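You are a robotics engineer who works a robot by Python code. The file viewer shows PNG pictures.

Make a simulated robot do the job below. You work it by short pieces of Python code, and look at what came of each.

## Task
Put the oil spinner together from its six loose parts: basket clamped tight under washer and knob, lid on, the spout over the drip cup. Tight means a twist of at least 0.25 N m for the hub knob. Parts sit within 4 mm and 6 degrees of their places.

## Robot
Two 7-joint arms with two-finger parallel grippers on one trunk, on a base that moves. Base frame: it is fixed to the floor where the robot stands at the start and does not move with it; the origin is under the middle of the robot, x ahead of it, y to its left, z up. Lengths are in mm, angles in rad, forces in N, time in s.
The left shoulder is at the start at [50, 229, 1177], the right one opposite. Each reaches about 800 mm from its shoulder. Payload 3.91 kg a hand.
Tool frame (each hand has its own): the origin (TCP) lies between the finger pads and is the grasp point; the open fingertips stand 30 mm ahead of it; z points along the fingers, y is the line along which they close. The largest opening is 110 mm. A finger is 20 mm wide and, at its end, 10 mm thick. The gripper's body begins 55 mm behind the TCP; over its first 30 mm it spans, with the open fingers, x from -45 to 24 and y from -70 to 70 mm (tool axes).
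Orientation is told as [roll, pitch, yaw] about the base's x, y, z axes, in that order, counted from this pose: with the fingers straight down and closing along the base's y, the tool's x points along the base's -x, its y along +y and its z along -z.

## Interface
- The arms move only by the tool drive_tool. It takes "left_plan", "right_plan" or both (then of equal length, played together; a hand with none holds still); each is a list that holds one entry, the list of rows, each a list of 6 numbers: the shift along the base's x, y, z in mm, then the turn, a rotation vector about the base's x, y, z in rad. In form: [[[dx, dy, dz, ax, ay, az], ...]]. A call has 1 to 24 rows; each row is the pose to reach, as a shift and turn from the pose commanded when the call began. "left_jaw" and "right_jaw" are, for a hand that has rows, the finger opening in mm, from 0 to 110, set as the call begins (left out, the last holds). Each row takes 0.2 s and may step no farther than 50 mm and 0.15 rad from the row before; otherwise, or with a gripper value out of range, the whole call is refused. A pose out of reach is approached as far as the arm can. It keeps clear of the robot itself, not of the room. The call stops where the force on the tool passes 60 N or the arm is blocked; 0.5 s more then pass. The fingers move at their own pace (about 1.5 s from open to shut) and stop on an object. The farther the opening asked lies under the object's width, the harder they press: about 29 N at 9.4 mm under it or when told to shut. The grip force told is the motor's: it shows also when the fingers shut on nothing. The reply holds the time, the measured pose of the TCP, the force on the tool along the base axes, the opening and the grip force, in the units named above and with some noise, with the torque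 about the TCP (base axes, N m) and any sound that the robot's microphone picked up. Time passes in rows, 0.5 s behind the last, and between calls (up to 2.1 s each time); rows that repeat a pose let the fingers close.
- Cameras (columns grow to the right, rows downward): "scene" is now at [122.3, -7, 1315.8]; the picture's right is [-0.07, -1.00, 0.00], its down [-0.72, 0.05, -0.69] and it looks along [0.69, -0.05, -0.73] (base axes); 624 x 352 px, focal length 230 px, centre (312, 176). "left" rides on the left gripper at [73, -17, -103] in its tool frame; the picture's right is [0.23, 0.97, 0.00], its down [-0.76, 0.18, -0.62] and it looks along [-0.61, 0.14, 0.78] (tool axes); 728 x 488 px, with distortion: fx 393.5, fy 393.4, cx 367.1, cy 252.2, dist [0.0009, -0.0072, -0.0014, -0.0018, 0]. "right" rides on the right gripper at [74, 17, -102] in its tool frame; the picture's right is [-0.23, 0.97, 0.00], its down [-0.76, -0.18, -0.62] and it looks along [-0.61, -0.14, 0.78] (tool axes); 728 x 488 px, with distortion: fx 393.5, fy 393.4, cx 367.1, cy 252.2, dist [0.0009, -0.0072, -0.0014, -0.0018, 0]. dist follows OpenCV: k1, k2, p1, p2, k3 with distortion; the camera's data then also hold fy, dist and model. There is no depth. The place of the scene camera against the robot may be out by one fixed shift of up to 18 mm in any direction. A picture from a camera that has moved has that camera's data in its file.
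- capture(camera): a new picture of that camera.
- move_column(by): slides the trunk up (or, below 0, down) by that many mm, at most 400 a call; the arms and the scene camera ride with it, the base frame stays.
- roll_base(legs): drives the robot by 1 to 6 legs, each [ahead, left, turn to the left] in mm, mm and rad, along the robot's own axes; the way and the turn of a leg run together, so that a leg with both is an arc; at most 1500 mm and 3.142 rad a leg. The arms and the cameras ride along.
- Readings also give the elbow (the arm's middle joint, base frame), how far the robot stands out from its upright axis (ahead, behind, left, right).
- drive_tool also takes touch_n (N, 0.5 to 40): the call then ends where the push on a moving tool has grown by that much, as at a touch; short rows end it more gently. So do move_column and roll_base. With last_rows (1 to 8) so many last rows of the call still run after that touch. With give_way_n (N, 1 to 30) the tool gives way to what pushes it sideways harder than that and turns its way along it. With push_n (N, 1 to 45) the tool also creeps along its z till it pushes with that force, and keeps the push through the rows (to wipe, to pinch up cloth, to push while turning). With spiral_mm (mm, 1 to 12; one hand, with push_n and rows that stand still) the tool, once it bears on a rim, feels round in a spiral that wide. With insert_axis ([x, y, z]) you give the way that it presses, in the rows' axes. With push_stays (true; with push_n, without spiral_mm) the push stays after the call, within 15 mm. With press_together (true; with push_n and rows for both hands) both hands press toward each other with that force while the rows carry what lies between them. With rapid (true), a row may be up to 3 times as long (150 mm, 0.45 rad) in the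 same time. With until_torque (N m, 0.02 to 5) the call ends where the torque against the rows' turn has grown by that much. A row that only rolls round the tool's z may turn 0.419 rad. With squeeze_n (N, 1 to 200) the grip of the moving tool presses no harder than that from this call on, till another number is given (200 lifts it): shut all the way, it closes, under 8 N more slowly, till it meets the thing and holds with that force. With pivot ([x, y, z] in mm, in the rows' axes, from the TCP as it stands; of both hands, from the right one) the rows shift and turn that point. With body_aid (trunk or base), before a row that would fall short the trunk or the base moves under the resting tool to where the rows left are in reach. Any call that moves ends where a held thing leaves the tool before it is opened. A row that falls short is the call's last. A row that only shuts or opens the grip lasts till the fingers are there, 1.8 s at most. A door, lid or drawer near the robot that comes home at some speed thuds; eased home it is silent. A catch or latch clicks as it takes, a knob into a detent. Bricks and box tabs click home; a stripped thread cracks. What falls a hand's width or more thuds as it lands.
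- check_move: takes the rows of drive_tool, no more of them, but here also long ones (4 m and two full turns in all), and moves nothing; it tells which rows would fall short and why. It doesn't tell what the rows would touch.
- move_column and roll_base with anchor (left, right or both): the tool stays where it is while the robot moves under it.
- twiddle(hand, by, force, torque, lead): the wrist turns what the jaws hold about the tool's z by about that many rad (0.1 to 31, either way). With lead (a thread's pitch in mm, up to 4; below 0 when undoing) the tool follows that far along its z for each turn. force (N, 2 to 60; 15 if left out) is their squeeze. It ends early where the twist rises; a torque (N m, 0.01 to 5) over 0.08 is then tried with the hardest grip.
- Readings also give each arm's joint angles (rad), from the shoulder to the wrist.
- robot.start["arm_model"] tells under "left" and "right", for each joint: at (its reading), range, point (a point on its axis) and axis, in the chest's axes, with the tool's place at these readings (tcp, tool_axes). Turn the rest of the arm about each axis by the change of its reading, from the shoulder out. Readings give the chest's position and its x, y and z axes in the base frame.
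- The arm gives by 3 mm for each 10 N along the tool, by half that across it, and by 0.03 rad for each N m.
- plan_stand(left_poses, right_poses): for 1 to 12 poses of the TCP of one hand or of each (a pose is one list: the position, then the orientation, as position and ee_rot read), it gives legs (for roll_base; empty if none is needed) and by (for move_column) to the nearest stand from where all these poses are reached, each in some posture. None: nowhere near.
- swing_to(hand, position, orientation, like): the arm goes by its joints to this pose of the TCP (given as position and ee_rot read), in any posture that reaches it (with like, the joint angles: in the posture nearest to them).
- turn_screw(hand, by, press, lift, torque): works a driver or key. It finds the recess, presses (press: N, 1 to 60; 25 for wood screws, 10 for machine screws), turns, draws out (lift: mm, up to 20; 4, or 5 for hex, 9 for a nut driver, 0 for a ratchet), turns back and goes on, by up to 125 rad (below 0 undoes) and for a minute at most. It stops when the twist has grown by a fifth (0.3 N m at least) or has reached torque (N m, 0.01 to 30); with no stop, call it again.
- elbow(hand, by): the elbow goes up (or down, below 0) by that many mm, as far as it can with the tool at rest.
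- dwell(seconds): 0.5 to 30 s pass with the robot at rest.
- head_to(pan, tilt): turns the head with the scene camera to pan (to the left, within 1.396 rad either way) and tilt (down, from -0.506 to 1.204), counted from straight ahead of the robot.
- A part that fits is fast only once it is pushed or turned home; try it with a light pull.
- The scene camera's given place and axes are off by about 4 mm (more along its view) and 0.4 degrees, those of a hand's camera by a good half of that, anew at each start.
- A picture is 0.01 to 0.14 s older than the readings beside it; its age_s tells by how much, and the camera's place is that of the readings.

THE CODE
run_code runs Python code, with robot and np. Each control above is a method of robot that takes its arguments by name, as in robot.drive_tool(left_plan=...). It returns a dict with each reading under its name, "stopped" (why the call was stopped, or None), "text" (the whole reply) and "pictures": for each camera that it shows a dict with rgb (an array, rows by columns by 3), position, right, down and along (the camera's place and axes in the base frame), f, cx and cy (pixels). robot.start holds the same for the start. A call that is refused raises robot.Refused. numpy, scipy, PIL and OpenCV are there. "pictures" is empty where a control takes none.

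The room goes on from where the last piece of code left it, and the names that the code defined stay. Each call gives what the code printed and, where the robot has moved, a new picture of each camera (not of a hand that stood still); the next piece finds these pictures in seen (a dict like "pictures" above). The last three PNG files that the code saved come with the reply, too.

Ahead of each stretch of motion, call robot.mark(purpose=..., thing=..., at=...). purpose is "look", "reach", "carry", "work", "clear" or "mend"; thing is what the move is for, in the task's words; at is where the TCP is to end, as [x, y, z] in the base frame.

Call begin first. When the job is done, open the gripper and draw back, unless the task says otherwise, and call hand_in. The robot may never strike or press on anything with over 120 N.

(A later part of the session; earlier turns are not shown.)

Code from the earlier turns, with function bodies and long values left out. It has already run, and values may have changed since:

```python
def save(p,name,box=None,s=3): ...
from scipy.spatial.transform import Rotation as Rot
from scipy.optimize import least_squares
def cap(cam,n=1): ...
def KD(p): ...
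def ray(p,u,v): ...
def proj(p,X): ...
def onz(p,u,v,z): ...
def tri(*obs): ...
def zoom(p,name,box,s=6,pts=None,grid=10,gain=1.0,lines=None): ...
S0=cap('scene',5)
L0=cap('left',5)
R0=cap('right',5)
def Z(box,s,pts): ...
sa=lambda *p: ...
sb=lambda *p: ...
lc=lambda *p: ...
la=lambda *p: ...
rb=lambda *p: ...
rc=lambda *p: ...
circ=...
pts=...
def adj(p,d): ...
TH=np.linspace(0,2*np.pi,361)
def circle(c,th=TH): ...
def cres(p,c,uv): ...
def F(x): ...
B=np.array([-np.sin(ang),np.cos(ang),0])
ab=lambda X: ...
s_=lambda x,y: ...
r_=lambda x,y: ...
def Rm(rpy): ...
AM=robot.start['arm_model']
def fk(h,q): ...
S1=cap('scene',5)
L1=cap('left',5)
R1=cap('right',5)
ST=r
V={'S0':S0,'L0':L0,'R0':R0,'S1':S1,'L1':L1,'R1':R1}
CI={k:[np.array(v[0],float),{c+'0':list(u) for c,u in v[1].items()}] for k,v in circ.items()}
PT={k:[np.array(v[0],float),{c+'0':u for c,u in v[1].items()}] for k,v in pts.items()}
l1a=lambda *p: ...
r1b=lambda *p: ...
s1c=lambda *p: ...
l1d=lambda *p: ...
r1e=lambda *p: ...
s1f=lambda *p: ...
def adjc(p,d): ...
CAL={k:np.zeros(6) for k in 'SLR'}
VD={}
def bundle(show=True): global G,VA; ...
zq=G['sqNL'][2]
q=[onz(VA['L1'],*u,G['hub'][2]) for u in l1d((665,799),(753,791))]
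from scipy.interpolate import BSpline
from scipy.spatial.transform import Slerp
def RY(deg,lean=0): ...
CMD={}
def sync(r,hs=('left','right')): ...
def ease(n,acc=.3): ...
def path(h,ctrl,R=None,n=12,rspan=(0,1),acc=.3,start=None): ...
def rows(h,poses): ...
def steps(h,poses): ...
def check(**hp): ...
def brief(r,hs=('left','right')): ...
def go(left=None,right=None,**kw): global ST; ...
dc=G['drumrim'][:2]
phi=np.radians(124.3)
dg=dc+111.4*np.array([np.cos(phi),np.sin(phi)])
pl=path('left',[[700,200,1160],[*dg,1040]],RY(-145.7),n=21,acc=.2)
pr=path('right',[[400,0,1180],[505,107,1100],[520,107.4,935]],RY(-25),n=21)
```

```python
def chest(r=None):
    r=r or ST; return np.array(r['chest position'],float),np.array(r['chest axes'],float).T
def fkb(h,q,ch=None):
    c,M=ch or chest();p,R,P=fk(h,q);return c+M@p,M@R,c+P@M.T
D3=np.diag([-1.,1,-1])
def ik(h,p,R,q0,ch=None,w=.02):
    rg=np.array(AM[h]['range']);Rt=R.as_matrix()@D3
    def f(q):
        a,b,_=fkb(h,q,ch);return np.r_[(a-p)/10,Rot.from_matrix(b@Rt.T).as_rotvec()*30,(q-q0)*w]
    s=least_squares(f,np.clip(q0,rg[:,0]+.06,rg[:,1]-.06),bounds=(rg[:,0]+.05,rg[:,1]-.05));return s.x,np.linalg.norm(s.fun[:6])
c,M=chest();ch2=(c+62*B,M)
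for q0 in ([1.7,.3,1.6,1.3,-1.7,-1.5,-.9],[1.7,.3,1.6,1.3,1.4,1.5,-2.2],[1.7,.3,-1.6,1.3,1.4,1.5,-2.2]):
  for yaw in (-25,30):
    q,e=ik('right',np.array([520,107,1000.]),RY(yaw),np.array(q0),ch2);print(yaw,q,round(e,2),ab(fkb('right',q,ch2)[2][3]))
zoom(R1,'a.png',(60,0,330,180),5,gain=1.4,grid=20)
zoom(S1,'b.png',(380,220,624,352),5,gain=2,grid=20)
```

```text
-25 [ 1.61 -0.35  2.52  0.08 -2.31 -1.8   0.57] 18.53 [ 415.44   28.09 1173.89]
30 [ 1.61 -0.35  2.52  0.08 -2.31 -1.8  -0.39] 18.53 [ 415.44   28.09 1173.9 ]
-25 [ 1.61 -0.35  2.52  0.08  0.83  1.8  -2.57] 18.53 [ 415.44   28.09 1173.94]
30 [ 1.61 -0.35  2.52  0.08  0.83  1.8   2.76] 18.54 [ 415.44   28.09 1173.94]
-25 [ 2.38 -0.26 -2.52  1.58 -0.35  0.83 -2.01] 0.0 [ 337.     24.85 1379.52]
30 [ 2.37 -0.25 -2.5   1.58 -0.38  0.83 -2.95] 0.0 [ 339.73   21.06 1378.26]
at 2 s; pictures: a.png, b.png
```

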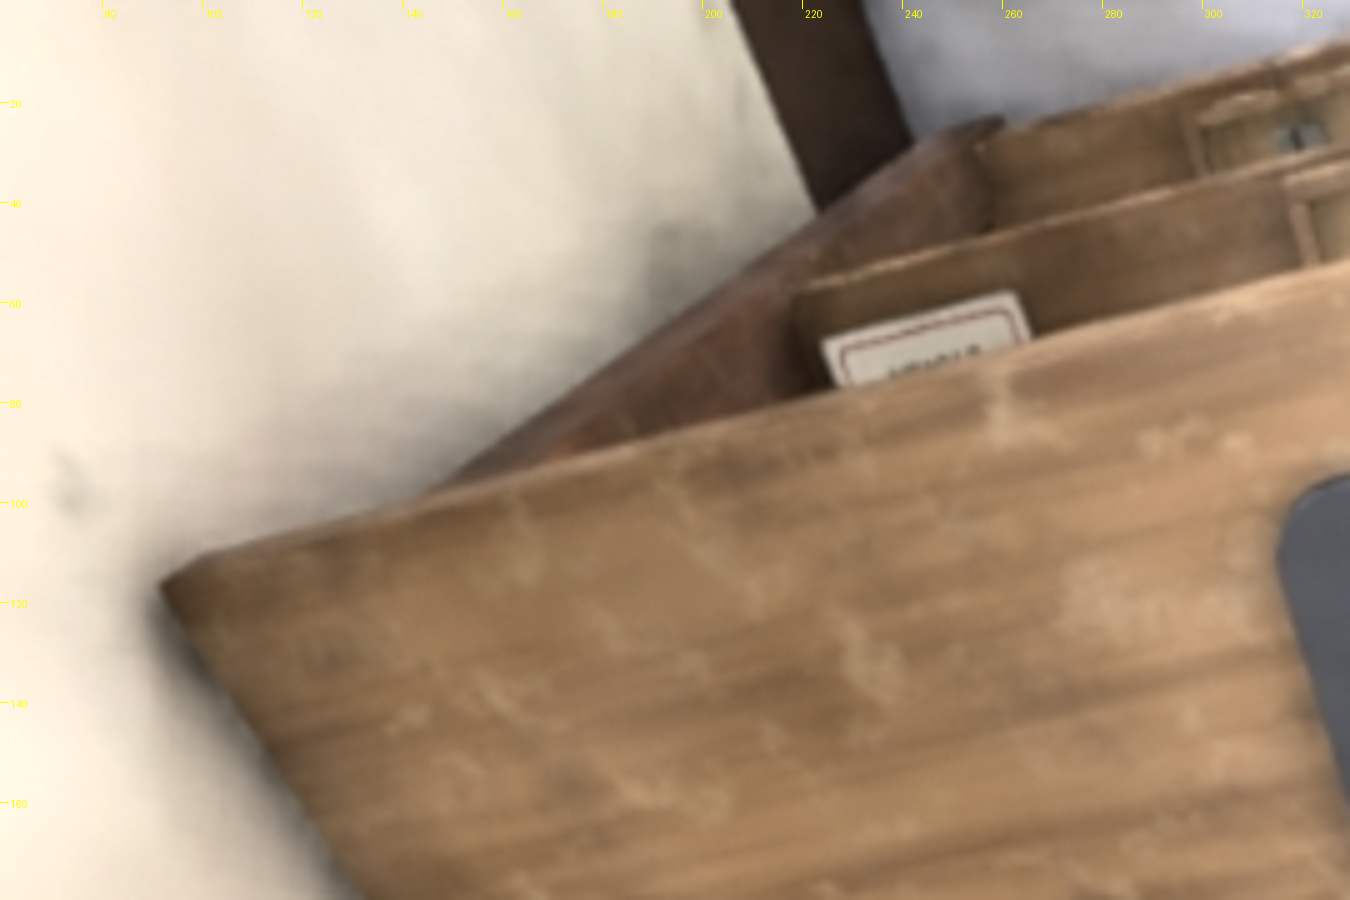

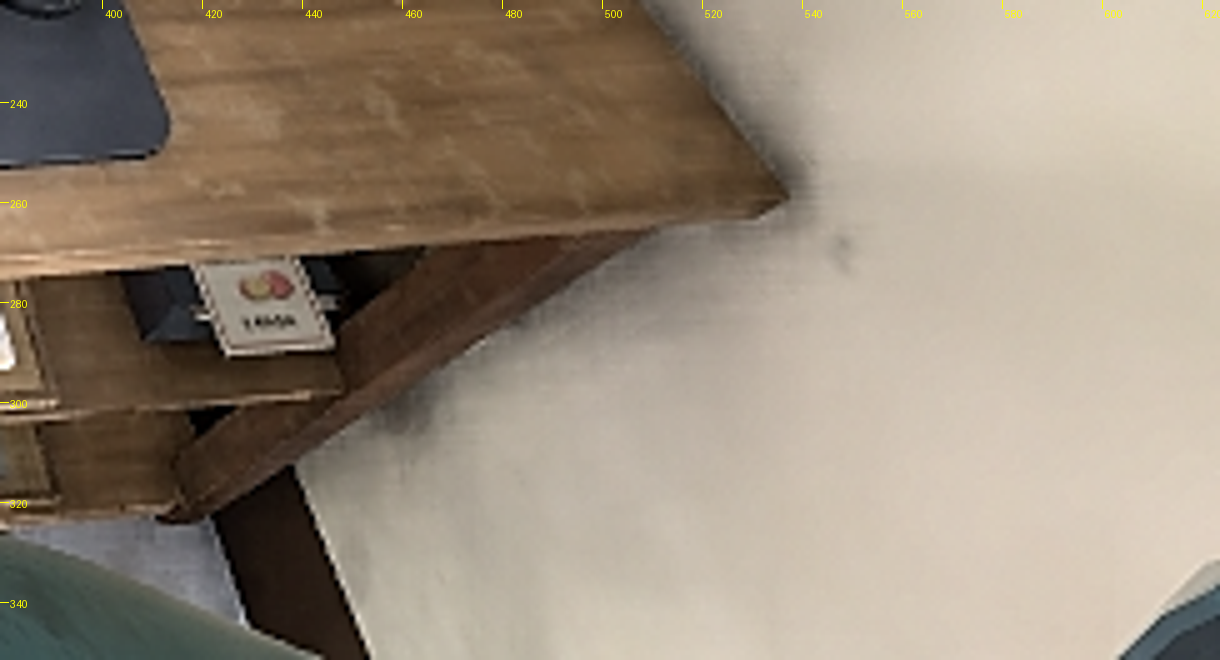

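```python
X,e=tri((VA['R1'],*Z((60,0),5,[(72,480)])[0]),(VA['S1'],*Z((380,220),5,[(843,250)])[0]),(VA['S0'],*s_(1394,287)),(VA['R0'],*rc((52,40))[0]));print('wall stain',ab(X),e)
qn=np.array(ST['right_joint angles'])
def simswing(h,qa,qb,ch):
    for t in np.linspace(0,1,11):
        p,R,P=fkb(h,qa+(qb-qa)*t,ch);print('  ',round(t,1),'tcp',ab(p).round(),'z',ab(R[:,2]),'elb',ab(P[3]).round(),'wr',ab(P[5]).round())
for tgt,yaw,q0 in (([500,80,1120.],-25,[2.4,.2,-2.0,1.5,-.7,1.2,-2.0]),([500,80,1120.],20,[2.2,.2,-1.8,1.5,2.0,-1.4,0])):
    q,e=ik('right',np.array(tgt),RY(yaw),np.array(q0),ch2);print(q,e);simswing('right',qn,q,ch2)
```

```text
wall stain [ 356.67 -462.55  781.9 ] [0.6, 1.8, 0.6, 1.3]
[ 2.4   0.1  -2.14  1.62 -0.71  1.22 -1.78] 5.568214724078531e-06
   0.0 tcp [ 363.  -33. 1182.] z [-0.  0. -1.] elb [ 172. -261. 1415.] wr [ 364.  -33. 1372.]
   0.1 tcp [ 382.  -89. 1209.] z [ 0.12  0.25 -0.96] elb [ 119. -315. 1366.] wr [ 359. -136. 1391.]
   0.2 tcp [ 394. -128. 1214.] z [ 0.21  0.49 -0.85] elb [  97. -353. 1297.] wr [ 355. -221. 1375.]
   0.3 tcp [ 413. -138. 1204.] z [ 0.22  0.69 -0.69] elb [ 110. -374. 1226.] wr [ 370. -269. 1335.]
   0.4 tcp [ 438. -112. 1192.] z [ 0.15  0.83 -0.53] elb [ 156. -376. 1171.] wr [ 409. -270. 1294.]
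   0.5 tcp [ 459.  -53. 1188.] z [ 0.    0.9  -0.44] elb [ 222. -359. 1145.] wr [ 459. -224. 1272.]
   0.6 tcp [ 466.   24. 1188.] z [-0.17  0.88 -0.45] elb [ 293. -325. 1155.] wr [ 499. -142. 1274.]
   0.7 tcp [ 457.  102. 1182.] z [-0.31  0.76 -0.57] elb [ 349. -276. 1197.] wr [ 515.  -43. 1290.]
   0.8 tcp [ 443.  160. 1161.] z [-0.34  0.57 -0.75] elb [ 379. -217. 1262.] wr [ 507.   52. 1303.]
   0.9 tcp [ 446.  184. 1132.] z [-0.23  0.31 -0.92] elb [ 374. -151. 1335.] wr [ 489.  126. 1307.]
   1.0 tcp [ 477.  169. 1120.] z [-0. -0. -1.] elb [ 338.  -82. 1399.] wr [ 477.  169. 1310.]
[ 2.23  0.19 -1.93  1.62  2.22 -1.36  0.72] 1.4895521790522908e-05
   0.0 tcp [ 363.  -33. 1182.] z [-0.  0. -1.] elb [ 172. -261. 1415.] wr [ 364.  -33. 1372.]
   0.1 tcp [ 387.  -21. 1239.] z [ 0.14  0.58 -0.8 ] elb [ 122. -313. 1368.] wr [ 360. -131. 1392.]
   0.2 tcp [ 422.  -46. 1321.] z [ 0.35  0.89 -0.3 ] elb [  99. -351. 1303.] wr [ 355. -214. 1379.]
   0.3 tcp [ 464. -108. 1383.] z [0.51 0.83 0.21] elb [ 108. -373. 1234.] wr [ 367. -266. 1343.]
   0.4 tcp [ 523. -161. 1393.] z [0.64 0.6  0.48] elb [ 147. -377. 1177.] wr [ 401. -276. 1302.]
   0.5 tcp [ 594. -153. 1360.] z [0.77 0.47 0.44] elb [ 208. -364. 1145.] wr [ 449. -241. 1276.]
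   0.6 tcp [ 647.  -67. 1312.] z [0.81 0.55 0.21] elb [ 276. -334. 1143.] wr [ 493. -171. 1273.]
   0.7 tcp [ 647.   58. 1259.] z [ 0.69  0.71 -0.14] elb [ 337. -290. 1174.] wr [ 517.  -77. 1286.]
   0.8 tcp [ 597.  158. 1200.] z [ 0.43  0.73 -0.54] elb [ 376. -235. 1228.] wr [ 515.   21. 1303.]
   0.9 tcp [ 530.  194. 1145.] z [ 0.17  0.46 -0.87] elb [ 388. -173. 1295.] wr [ 497.  107. 1311.]
   1.0 tcp [ 477.  169. 1120.] z [-0. -0. -1.] elb [ 368. -106. 1360.] wr [ 477.  169. 1310.]
at 2 s; pictures: none, as the robot has not moved
```

```python
robot.mark(purpose="reach",thing="drip cup",at=[520,107,960])
ST=robot.roll_base(legs=[[0,76,0]]);brief(ST);sync(ST)
print(ab(np.array(ST['chest position'])))
tgt=np.r_[dg,1050]+80*B
pl=path('left',[(CMD['left'][0]+tgt)/2+[0,0,40],tgt],RY(-145.7),n=21,acc=.2)
if check(left=pl):
    robot.mark(purpose="reach",thing="drum with the spout",at=[float(v) for v in tgt])
    go(left=pl,left_jaw=50)
    S2=cap('scene',3);L2=cap('left',3);R2=cap('right',3)
```

```text
t 3.5 stopped: None chest [101.6, 158.9, 1177.3]
left [614.9, 184.6, 1175.2] [-0.001, -0.001, -0.181] F [0.0, 0.7, 0.6] T [-0.03, -0.02, 0.03] w 109.8 0.1 
   q [2.093, 0.424, -1.775, 1.347, 2.028, -1.698, 0.904] elb [457.8, 437.9, 1314.6]
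right [353.8, -84.6, 1180.7] [0.001, -0.001, -0.181] F [0.0, -1.0, 1.6] T [-0.04, -0.01, -0.01] w 110.0 0.0 
   q [-0.154, 2.426, 0.696, 2.196, -0.651, 1.375, -2.229] elb [125.7, -276.1, 1414.0]
[  71.25  174.63 1177.3 ]
left max step (np.float64(13.4), 0.141)
every row is in reach
t 7.9 stopped: None chest [101.6, 159.0, 1177.3]
left [765.8, 287.4, 1050.2] [0.001, 0.002, -2.539] F [-0.2, 0.2, 0.9] T [-0.02, -0.02, 0.02] w 50.6 0.1 
   q [1.724, 0.384, -1.703, 0.726, 1.721, -1.628, -2.023] elb [497.0, 421.5, 1217.7]
  >> left joints allow a turn about the tool's z of: [0.873, -5.061]
at 8 s; pictures: scene, right, left
```

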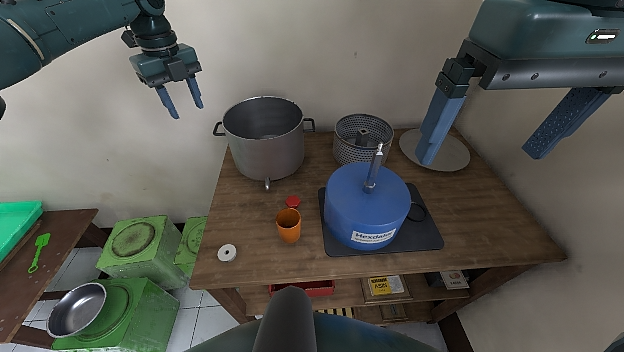

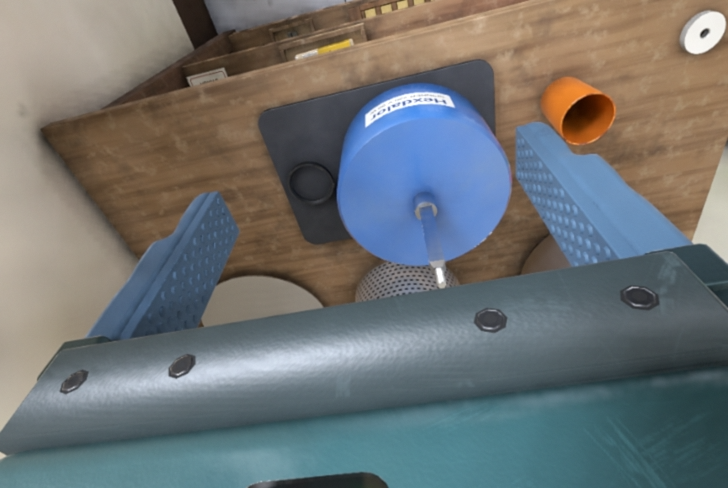

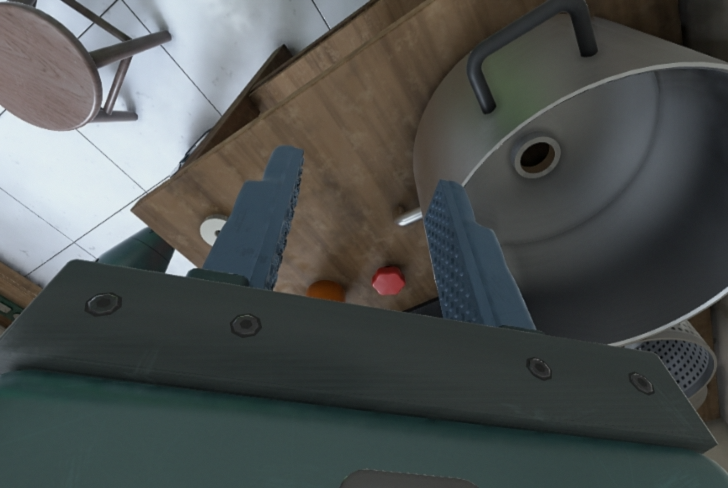

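```python
tg=np.array([515,103,985.])
q,e=ik('right',tg,RY(10),np.array([1.9,.0,-2.0,1.4,2.2,-1.4,0.6]));print(q,e)
simswing('right',np.array(ST['right_joint angles']),q,chest())
robot.mark(purpose="reach",thing="drip cup",at=[float(v) for v in tg])
try:
    ST=robot.swing_to(hand='right',position=[float(v) for v in tg],orientation=[0,0,float(np.radians(10))],like=[float(v) for v in q]);brief(ST);sync(ST,['right'])
except robot.Refused as e: print('refused',e)
```

```text
[ 2.01  0.1  -2.08  1.65  2.01 -1.11  0.98] 1.9632305010430708e-05
   0.0 tcp [ 365.  -19. 1182.] z [-0.  0. -1.] elb [ 174. -248. 1414.] wr [ 365.  -20. 1372.]
   0.1 tcp [ 388.  -14. 1226.] z [ 0.11  0.56 -0.82] elb [ 129. -301. 1365.] wr [ 368. -121. 1382.]
   0.2 tcp [ 426.  -36. 1289.] z [ 0.3   0.88 -0.36] elb [ 108. -340. 1299.] wr [ 370. -204. 1358.]
   0.3 tcp [ 475.  -86. 1332.] z [0.47 0.87 0.12] elb [ 118. -361. 1227.] wr [ 386. -252. 1308.]
   0.4 tcp [ 538. -122. 1328.] z [0.61 0.69 0.39] elb [ 157. -363. 1165.] wr [ 422. -253. 1254.]
   0.5 tcp [ 607.  -99. 1286.] z [0.73 0.57 0.38] elb [ 216. -345. 1126.] wr [ 469. -208. 1213.]
   0.6 tcp [ 652.   -6. 1227.] z [0.75 0.64 0.17] elb [ 285. -311. 1115.] wr [ 509. -127. 1194.]
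   0.7 tcp [ 645.  119. 1162.] z [ 0.62  0.77 -0.16] elb [ 348. -262. 1135.] wr [ 527.  -28. 1192.]
   0.8 tcp [ 590.  214. 1091.] z [ 0.36  0.76 -0.54] elb [ 394. -203. 1179.] wr [ 522.   69. 1193.]
   0.9 tcp [ 526.  238. 1022.] z [ 0.12  0.48 -0.87] elb [ 415. -136. 1238.] wr [ 503.  147. 1187.]
   1.0 tcp [488. 194. 985.] z [ 0.  0. -1.] elb [ 407.  -67. 1300.] wr [ 488.  194. 1175.]
refused it found no way there; nothing moved
at 8 s; pictures: scene
```

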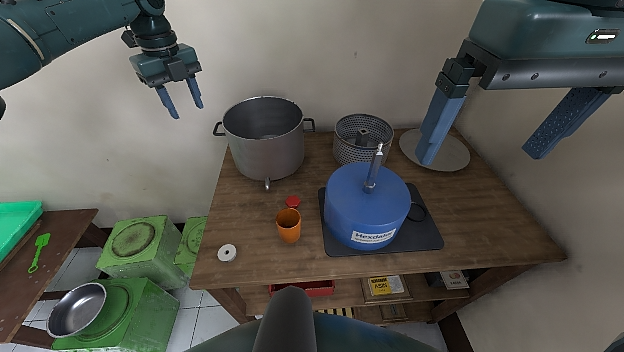

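```python
q,e=ik('right',tg,RY(-100),np.array([2.0,.0,-2.15,1.6,-.9,1.0,-0.5]));print(q,e)
simswing('right',np.array(ST['right_joint angles']),q,chest())
robot.mark(purpose="reach",thing="drip cup",at=[float(v) for v in tg])
try:
    ST=robot.swing_to(hand='right',position=[float(v) for v in tg],orientation=[0,0,float(np.radians(-100))],like=[float(v) for v in q]);brief(ST);sync(ST,['right'])
    S3=cap('scene',3);R3=cap('right',3)
except robot.Refused as e: print('refused',e)
```

```text
[ 2.13  0.02 -2.23  1.65 -0.95  0.98 -0.33] 6.464000118878502e-06
   0.0 tcp [ 365.  -19. 1182.] z [-0.  0. -1.] elb [ 174. -248. 1414.] wr [ 365.  -20. 1372.]
   0.1 tcp [ 390.  -77. 1199.] z [ 0.12  0.25 -0.96] elb [ 127. -303. 1363.] wr [ 368. -124. 1382.]
   0.2 tcp [ 409. -117. 1193.] z [ 0.21  0.48 -0.85] elb [ 107. -342. 1293.] wr [ 369. -209. 1354.]
   0.3 tcp [ 432. -125. 1169.] z [ 0.23  0.68 -0.7 ] elb [ 120. -362. 1220.] wr [ 388. -253. 1302.]
   0.4 tcp [ 460.  -92. 1142.] z [ 0.17  0.82 -0.55] elb [ 164. -361. 1159.] wr [ 428. -247. 1247.]
   0.5 tcp [ 483.  -23. 1122.] z [ 0.04  0.89 -0.46] elb [ 229. -341. 1124.] wr [ 476. -192. 1210.]
   0.6 tcp [ 487.   65. 1108.] z [-0.13  0.88 -0.46] elb [ 301. -302. 1122.] wr [ 513. -102. 1196.]
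   0.7 tcp [ 471.  149. 1088.] z [-0.28  0.78 -0.56] elb [ 363. -248. 1151.] wr [ 524.    1. 1195.]
   0.8 tcp [ 451.  206. 1053.] z [-0.33  0.59 -0.74] elb [ 402. -185. 1205.] wr [ 513.   95. 1194.]
   0.9 tcp [ 450.  221. 1010.] z [-0.24  0.32 -0.92] elb [ 412. -115. 1269.] wr [ 495.  161. 1184.]
   1.0 tcp [488. 194. 985.] z [ 0.  0. -1.] elb [ 391.  -43. 1331.] wr [ 488.  194. 1175.]
refused it found no way there; nothing moved
at 8 s; pictures: scene
```

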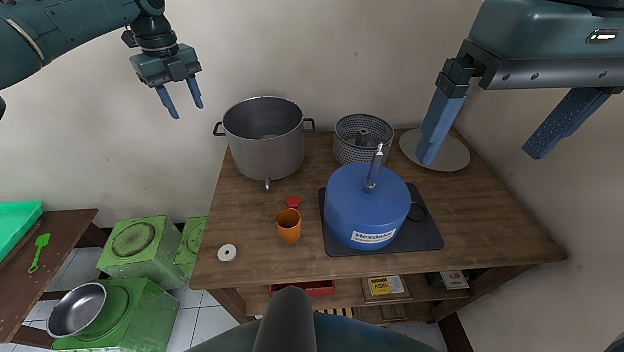

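```python
done=False
for tg_,yaw,q0 in [([515,103,1060.],-100,[2.1,.1,-2.0,1.6,-.9,1.2,-0.5]),([515,103,1060.],-100,[1.7,.1,-1.6,1.6,-1.4,1.4,-0.5]),([500,80,1130.],-100,[2.4,.2,-2.0,1.5,-.7,1.2,-.5]),([500,80,1130.],-100,[1.8,.3,-1.5,1.5,-1.3,1.6,-.5]),([450,0,1160.],-70,[2.4,.5,-1.8,1.8,-.7,1.4,-1.])]:
    q,e=ik('right',np.array(tg_),RY(yaw),np.array(q0))
    qa=np.array(ST['right_joint angles']);zs=[fkb('right',qa+(q-qa)*t)[0] for t in np.linspace(0,1,21)]
    dsh=min(np.linalg.norm(z-G['shafttop']) for z in zs);print(tg_,q,round(e,3),'min dist shaft',round(dsh))
    if dsh<110: continue
    robot.mark(purpose="reach",thing="drip cup",at=tg_)
    try:
        ST=robot.swing_to(hand='right',position=tg_,orientation=[0,0,float(np.radians(yaw))],like=[float(v) for v in q]);brief(ST);sync(ST,['right']);done=True
        S3=cap('scene',3);R3=cap('right',3);break
    except robot.Refused as e: print('refused',e)
```

```text
[515, 103, 1060.0] [ 2.19  0.1  -2.07  1.62 -0.93  1.2  -0.34] 0.0 min dist shaft 119
refused it found no way there; nothing moved
[515, 103, 1060.0] [ 1.82  0.21 -1.64  1.62 -1.33  1.55 -0.17] 0.0 min dist shaft 71
[500, 80, 1130.0] [ 2.39  0.16 -2.11  1.65 -0.74  1.26 -0.46] 0.0 min dist shaft 167
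refused it found no way there; nothing moved
[500, 80, 1130.0] [ 1.91  0.28 -1.52  1.65 -1.23  1.69 -0.18] 0.0 min dist shaft 114
refused it found no way there; nothing moved
[450, 0, 1160.0] [ 2.4   0.51 -1.97  1.89 -0.88  1.43 -0.92] 0.0 min dist shaft 170
refused it found no way there; nothing moved
at 8 s; pictures: scene
```

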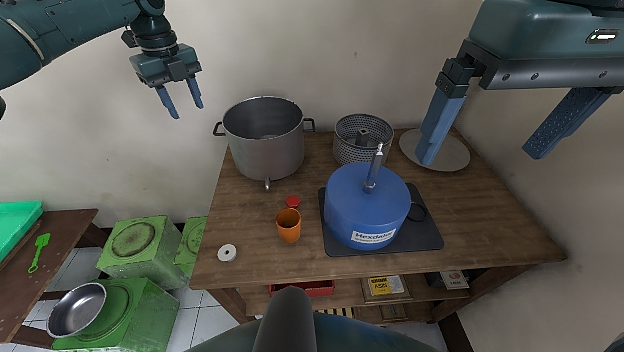

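```python
tg_=[505.,90.,1135.]
robot.mark(purpose="reach",thing="drip cup",at=tg_)
for yaw in (-100,-25):
    try:
        ST=robot.swing_to(hand='right',position=tg_,orientation=[0,0,float(np.radians(yaw))]);brief(ST);sync(ST,['right']);done=True
        S3=cap('scene',3);R3=cap('right',3);break
    except robot.Refused as e: print('refused',e)
print(ST['stands out'])
```

```text
refused it found no way there; nothing moved
refused it found no way there; nothing moved
[692.0, 295.0, 388.0, 494.0]
at 8 s; pictures: scene
```

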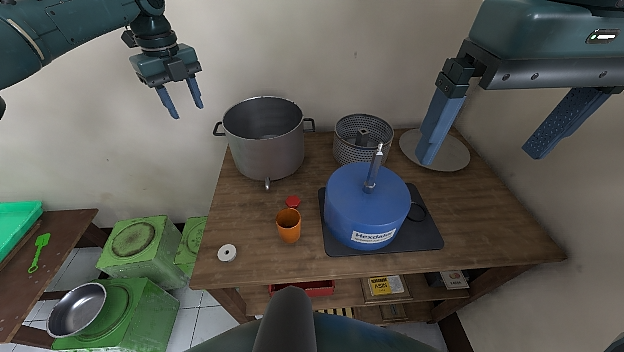

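```python
zoom(L2,'a.png',(40,150,260,300),6,gain=2.2,grid=20)
for z in (50,150,250,300):
    print(z,[ (ab(onz(L2,u,v,z))-[71,175,0]).round() for u,v in ((97,259),(120,243),(148,227),(174,249),(166,271))])
tg_=[420.,-20.,1165.]
for q0 in ([1.0,1.1,-.7,2.0,-1.2,1.9,-1.5],[1.5,.8,-1.2,2.0,-1.1,1.8,-1.5]):
    q,e=ik('right',np.array(tg_),RY(-35),np.array(q0));print(q,e);simswing('right',np.array(ST['right_joint angles']),q,chest())
```

```text
50 [array([-647.,   56.,   50.]), array([-513.,   58.,   50.]), array([-373.,   52.,   50.]), array([-373.,  -60.,   50.]), array([-480., -116.,   50.])]
150 [array([-528.,   79.,  150.]), array([-406.,   81.,  150.]), array([-278.,   75.,  150.]), array([-278.,  -27.,  150.]), array([-376.,  -78.,  150.])]
250 [array([-408.,  102.,  250.]), array([-298.,  104.,  250.]), array([-184.,   99.,  250.]), array([-184.,    7.,  250.]), array([-272.,  -39.,  250.])]
300 [array([-349.,  113.,  300.]), array([-245.,  115.,  300.]), array([-136.,  110.,  300.]), array([-137.,   24.,  300.]), array([-220.,  -20.,  300.])]
[ 1.76  0.61 -1.16  2.01 -1.19  1.96 -1.21] 2.6099060087260256e-05
   0.0 tcp [ 365.  -19. 1182.] z [-0.  0. -1.] elb [ 174. -248. 1414.] wr [ 365.  -20. 1372.]
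   0.1 tcp [ 370.  -72. 1201.] z [ 0.07  0.1  -0.99] elb [ 132. -290. 1379.] wr [ 356.  -91. 1389.]
   0.2 tcp [ 369. -113. 1204.] z [ 0.12  0.21 -0.97] elb [ 106. -324. 1330.] wr [ 346. -153. 1388.]
   0.3 tcp [ 370. -137. 1195.] z [ 0.14  0.33 -0.93] elb [ 100. -348. 1274.] wr [ 342. -199. 1372.]
   0.4 tcp [ 376. -142. 1179.] z [ 0.13  0.43 -0.89] elb [ 116. -362. 1221.] wr [ 351. -225. 1348.]
   0.5 tcp [ 387. -129. 1164.] z [ 0.08  0.51 -0.86] elb [ 150. -363. 1177.] wr [ 372. -226. 1327.]
   0.6 tcp [ 401. -101. 1154.] z [ 0.01  0.53 -0.85] elb [ 199. -354. 1149.] wr [ 399. -202. 1315.]
   0.7 tcp [ 412.  -62. 1151.] z [-0.06  0.5  -0.87] elb [ 254. -333. 1142.] wr [ 424. -156. 1316.]
   0.8 tcp [ 418.  -19. 1154.] z [-0.1   0.39 -0.91] elb [ 307. -303. 1156.] wr [ 438.  -94. 1327.]
   0.9 tcp [ 419.   22. 1159.] z [-0.09  0.22 -0.97] elb [ 351. -263. 1188.] wr [ 436.  -20. 1343.]
   1.0 tcp [ 417.   56. 1165.] z [ 0.  0. -1.] elb [ 380. -217. 1235.] wr [ 417.   56. 1355.]
[ 1.79  0.62 -1.2   2.01 -1.17  1.93 -1.22] 8.43116347890561e-06
   0.0 tcp [ 365.  -19. 1182.] z [-0.  0. -1.] elb [ 174. -248. 1414.] wr [ 365.  -20. 1372.]
   0.1 tcp [ 371.  -72. 1201.] z [ 0.07  0.1  -0.99] elb [ 131. -290. 1379.] wr [ 356.  -91. 1389.]
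   0.2 tcp [ 370. -113. 1204.] z [ 0.13  0.22 -0.97] elb [ 105. -324. 1330.] wr [ 346. -154. 1388.]
   0.3 tcp [ 370. -137. 1195.] z [ 0.15  0.33 -0.93] elb [  99. -348. 1275.] wr [ 342. -200. 1372.]
   0.4 tcp [ 376. -142. 1180.] z [ 0.13  0.44 -0.89] elb [ 115. -362. 1222.] wr [ 351. -225. 1348.]
   0.5 tcp [ 388. -128. 1165.] z [ 0.09  0.51 -0.85] elb [ 149. -364. 1178.] wr [ 372. -226. 1327.]
   0.6 tcp [ 401.  -99. 1155.] z [ 0.01  0.54 -0.84] elb [ 198. -354. 1152.] wr [ 399. -202. 1315.]
   0.7 tcp [ 412.  -60. 1153.] z [-0.06  0.5  -0.86] elb [ 253. -334. 1145.] wr [ 424. -156. 1316.]
   0.8 tcp [ 418.  -17. 1155.] z [-0.1   0.4  -0.91] elb [ 306. -304. 1160.] wr [ 438.  -93. 1328.]
   0.9 tcp [ 419.   23. 1160.] z [-0.09  0.22 -0.97] elb [ 349. -265. 1194.] wr [ 435.  -19. 1344.]
   1.0 tcp [ 417.   56. 1165.] z [ 0.  0. -1.] elb [ 376. -220. 1242.] wr [ 417.   56. 1355.]
at 8 s; pictures: a.png
```

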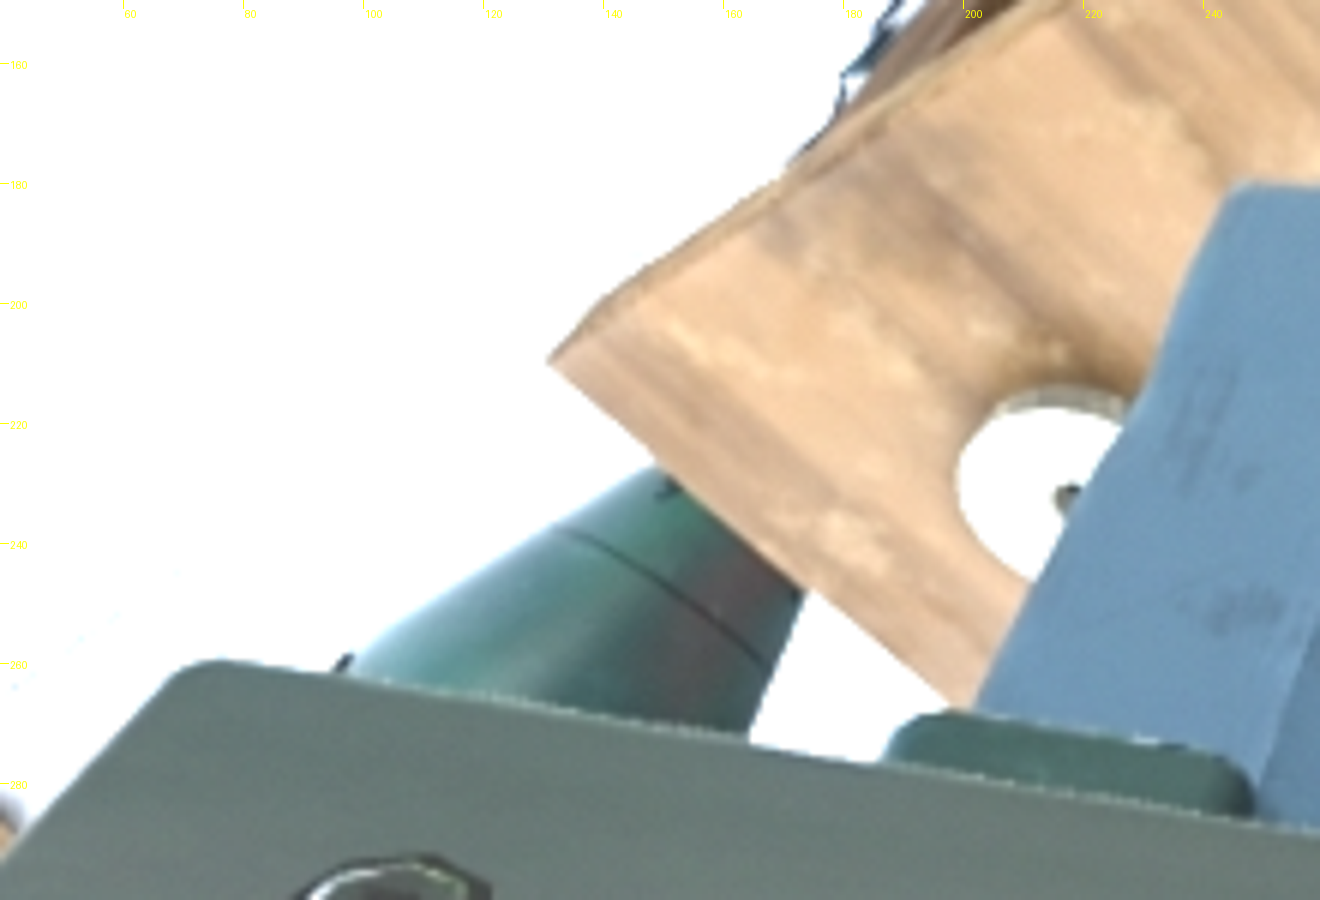

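```python
def tryswing(tg_,yaw,q0):
    global ST
    q,e=ik('right',np.array(tg_),RY(yaw),np.array(q0))
    qa=np.array(ST['right_joint angles']);zs=[fkb('right',qa+(q-qa)*t)[0] for t in np.linspace(0,1,21)]
    dsh=min(np.linalg.norm(z-G['shafttop']) for z in zs);print(tg_,q,round(e,3),'min dist shaft',round(dsh))
    if dsh<110: return False
    robot.mark(purpose="reach",thing="drip cup",at=tg_)
    try:
        ST=robot.swing_to(hand='right',position=tg_,orientation=[0,0,float(np.radians(yaw))],like=[float(v) for v in q]);brief(ST);sync(ST,['right']);return True
    except robot.Refused as e: print('refused',e);return False
done=tryswing([420.,-20.,1165.],-35,[1.9,.62,-1.35,2.0,-1.15,1.85,-1.2])
if not done:
    robot.mark(purpose="reach",thing="drip cup",at=[515,103,1060])
    ST=robot.roll_base(legs=[[0,55,0]]);brief(ST,[]);sync(ST)
    done=tryswing([515,103,1060.],-100,[2.2,.15,-2.1,1.7,-.9,1.15,-0.4]) or tryswing([510,100,1130.],-100,[2.4,.2,-2.1,1.7,-.8,1.25,-0.4])
if done: S3=cap('scene',3);R3=cap('right',3)
```

```text
[420.0, -20.0, 1165.0] [ 1.9   0.65 -1.32  2.01 -1.13  1.85 -1.26] 0.0 min dist shaft 170
t 12.3 stopped: None chest [101.7, 160.5, 1176.7]
left [765.7, 287.3, 1050.5] [0.0, 0.002, -2.537] F [0.4, 1.0, -0.3] T [0.01, 0.02, 0.02] w 50.6 0.0 
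   q [1.726, 0.384, -1.7, 0.726, 1.719, -1.632, -2.021] elb [497.0, 421.5, 1217.7]
right [419.6, -19.0, 1164.3] [0.002, -0.001, -0.609] F [0.5, -0.1, 0.0] T [0.01, 0.05, 0.0] w 110.0 0.0 
   q [1.904, 0.651, -1.326, 2.002, -1.129, 1.847, -1.265] elb [314.6, -284.8, 1263.1]
at 12 s; pictures: scene, right
```

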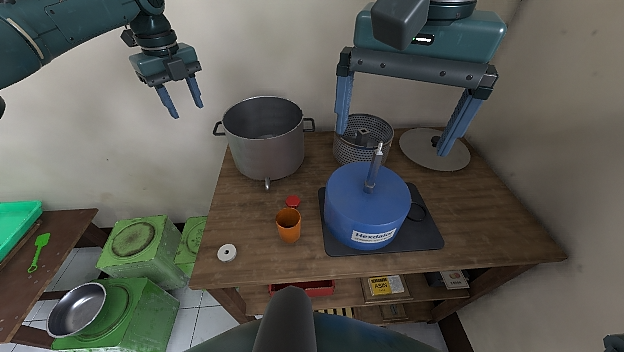

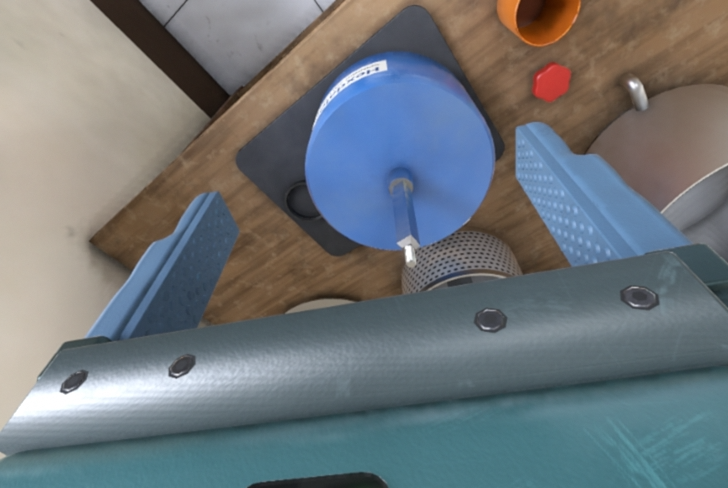

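```python
pr=path('right',[[505,107,1130],[520,107.4,920]],RY(-100),n=13,rspan=(0,.85))
if check(right=pr):
    robot.mark(purpose="reach",thing="drip cup",at=[520,107,920])
    go(right=pr,right_jaw=85)
    S4=cap('scene',3);R4=cap('right',3)
    def ov(p,k,names): 
        pa=adjc(p,CAL[k]);return np.vstack([proj(pa,circle(G[n],TH[::15])) if len(G[n])==4 else proj(pa,G[n]) for n in names])
    zoom(R4,'a.png',(200,0,728,300),3,pts=ov(R4,'R',G),grid=20)
    zoom(R3,'b.png',(370,0,660,280),5,pts=ov(R3,'R',G),grid=20)
    zoom(L2,'c.png',(360,20,728,360),4,pts=ov(L2,'L',G),grid=20,gain=1.5)
```

```text
right max step (np.float64(35.0), 0.147)
every row is in reach
t 15.4 stopped: None chest [101.2, 159.8, 1176.4]
right [521.1, 105.6, 920.1] [-0.002, 0.003, -1.746] F [0.5, 1.2, 1.5] T [-0.01, 0.0, -0.01] w 84.9 0.1 
   q [1.607, 0.173, -1.822, 1.597, -1.538, 1.321, -0.159] elb [406.7, -160.3, 1183.0]
  >> right joints allow a turn about the tool's z of: [3.142, -2.793]
at 15 s; pictures: scene, right, a.png, b.png, c.png
```

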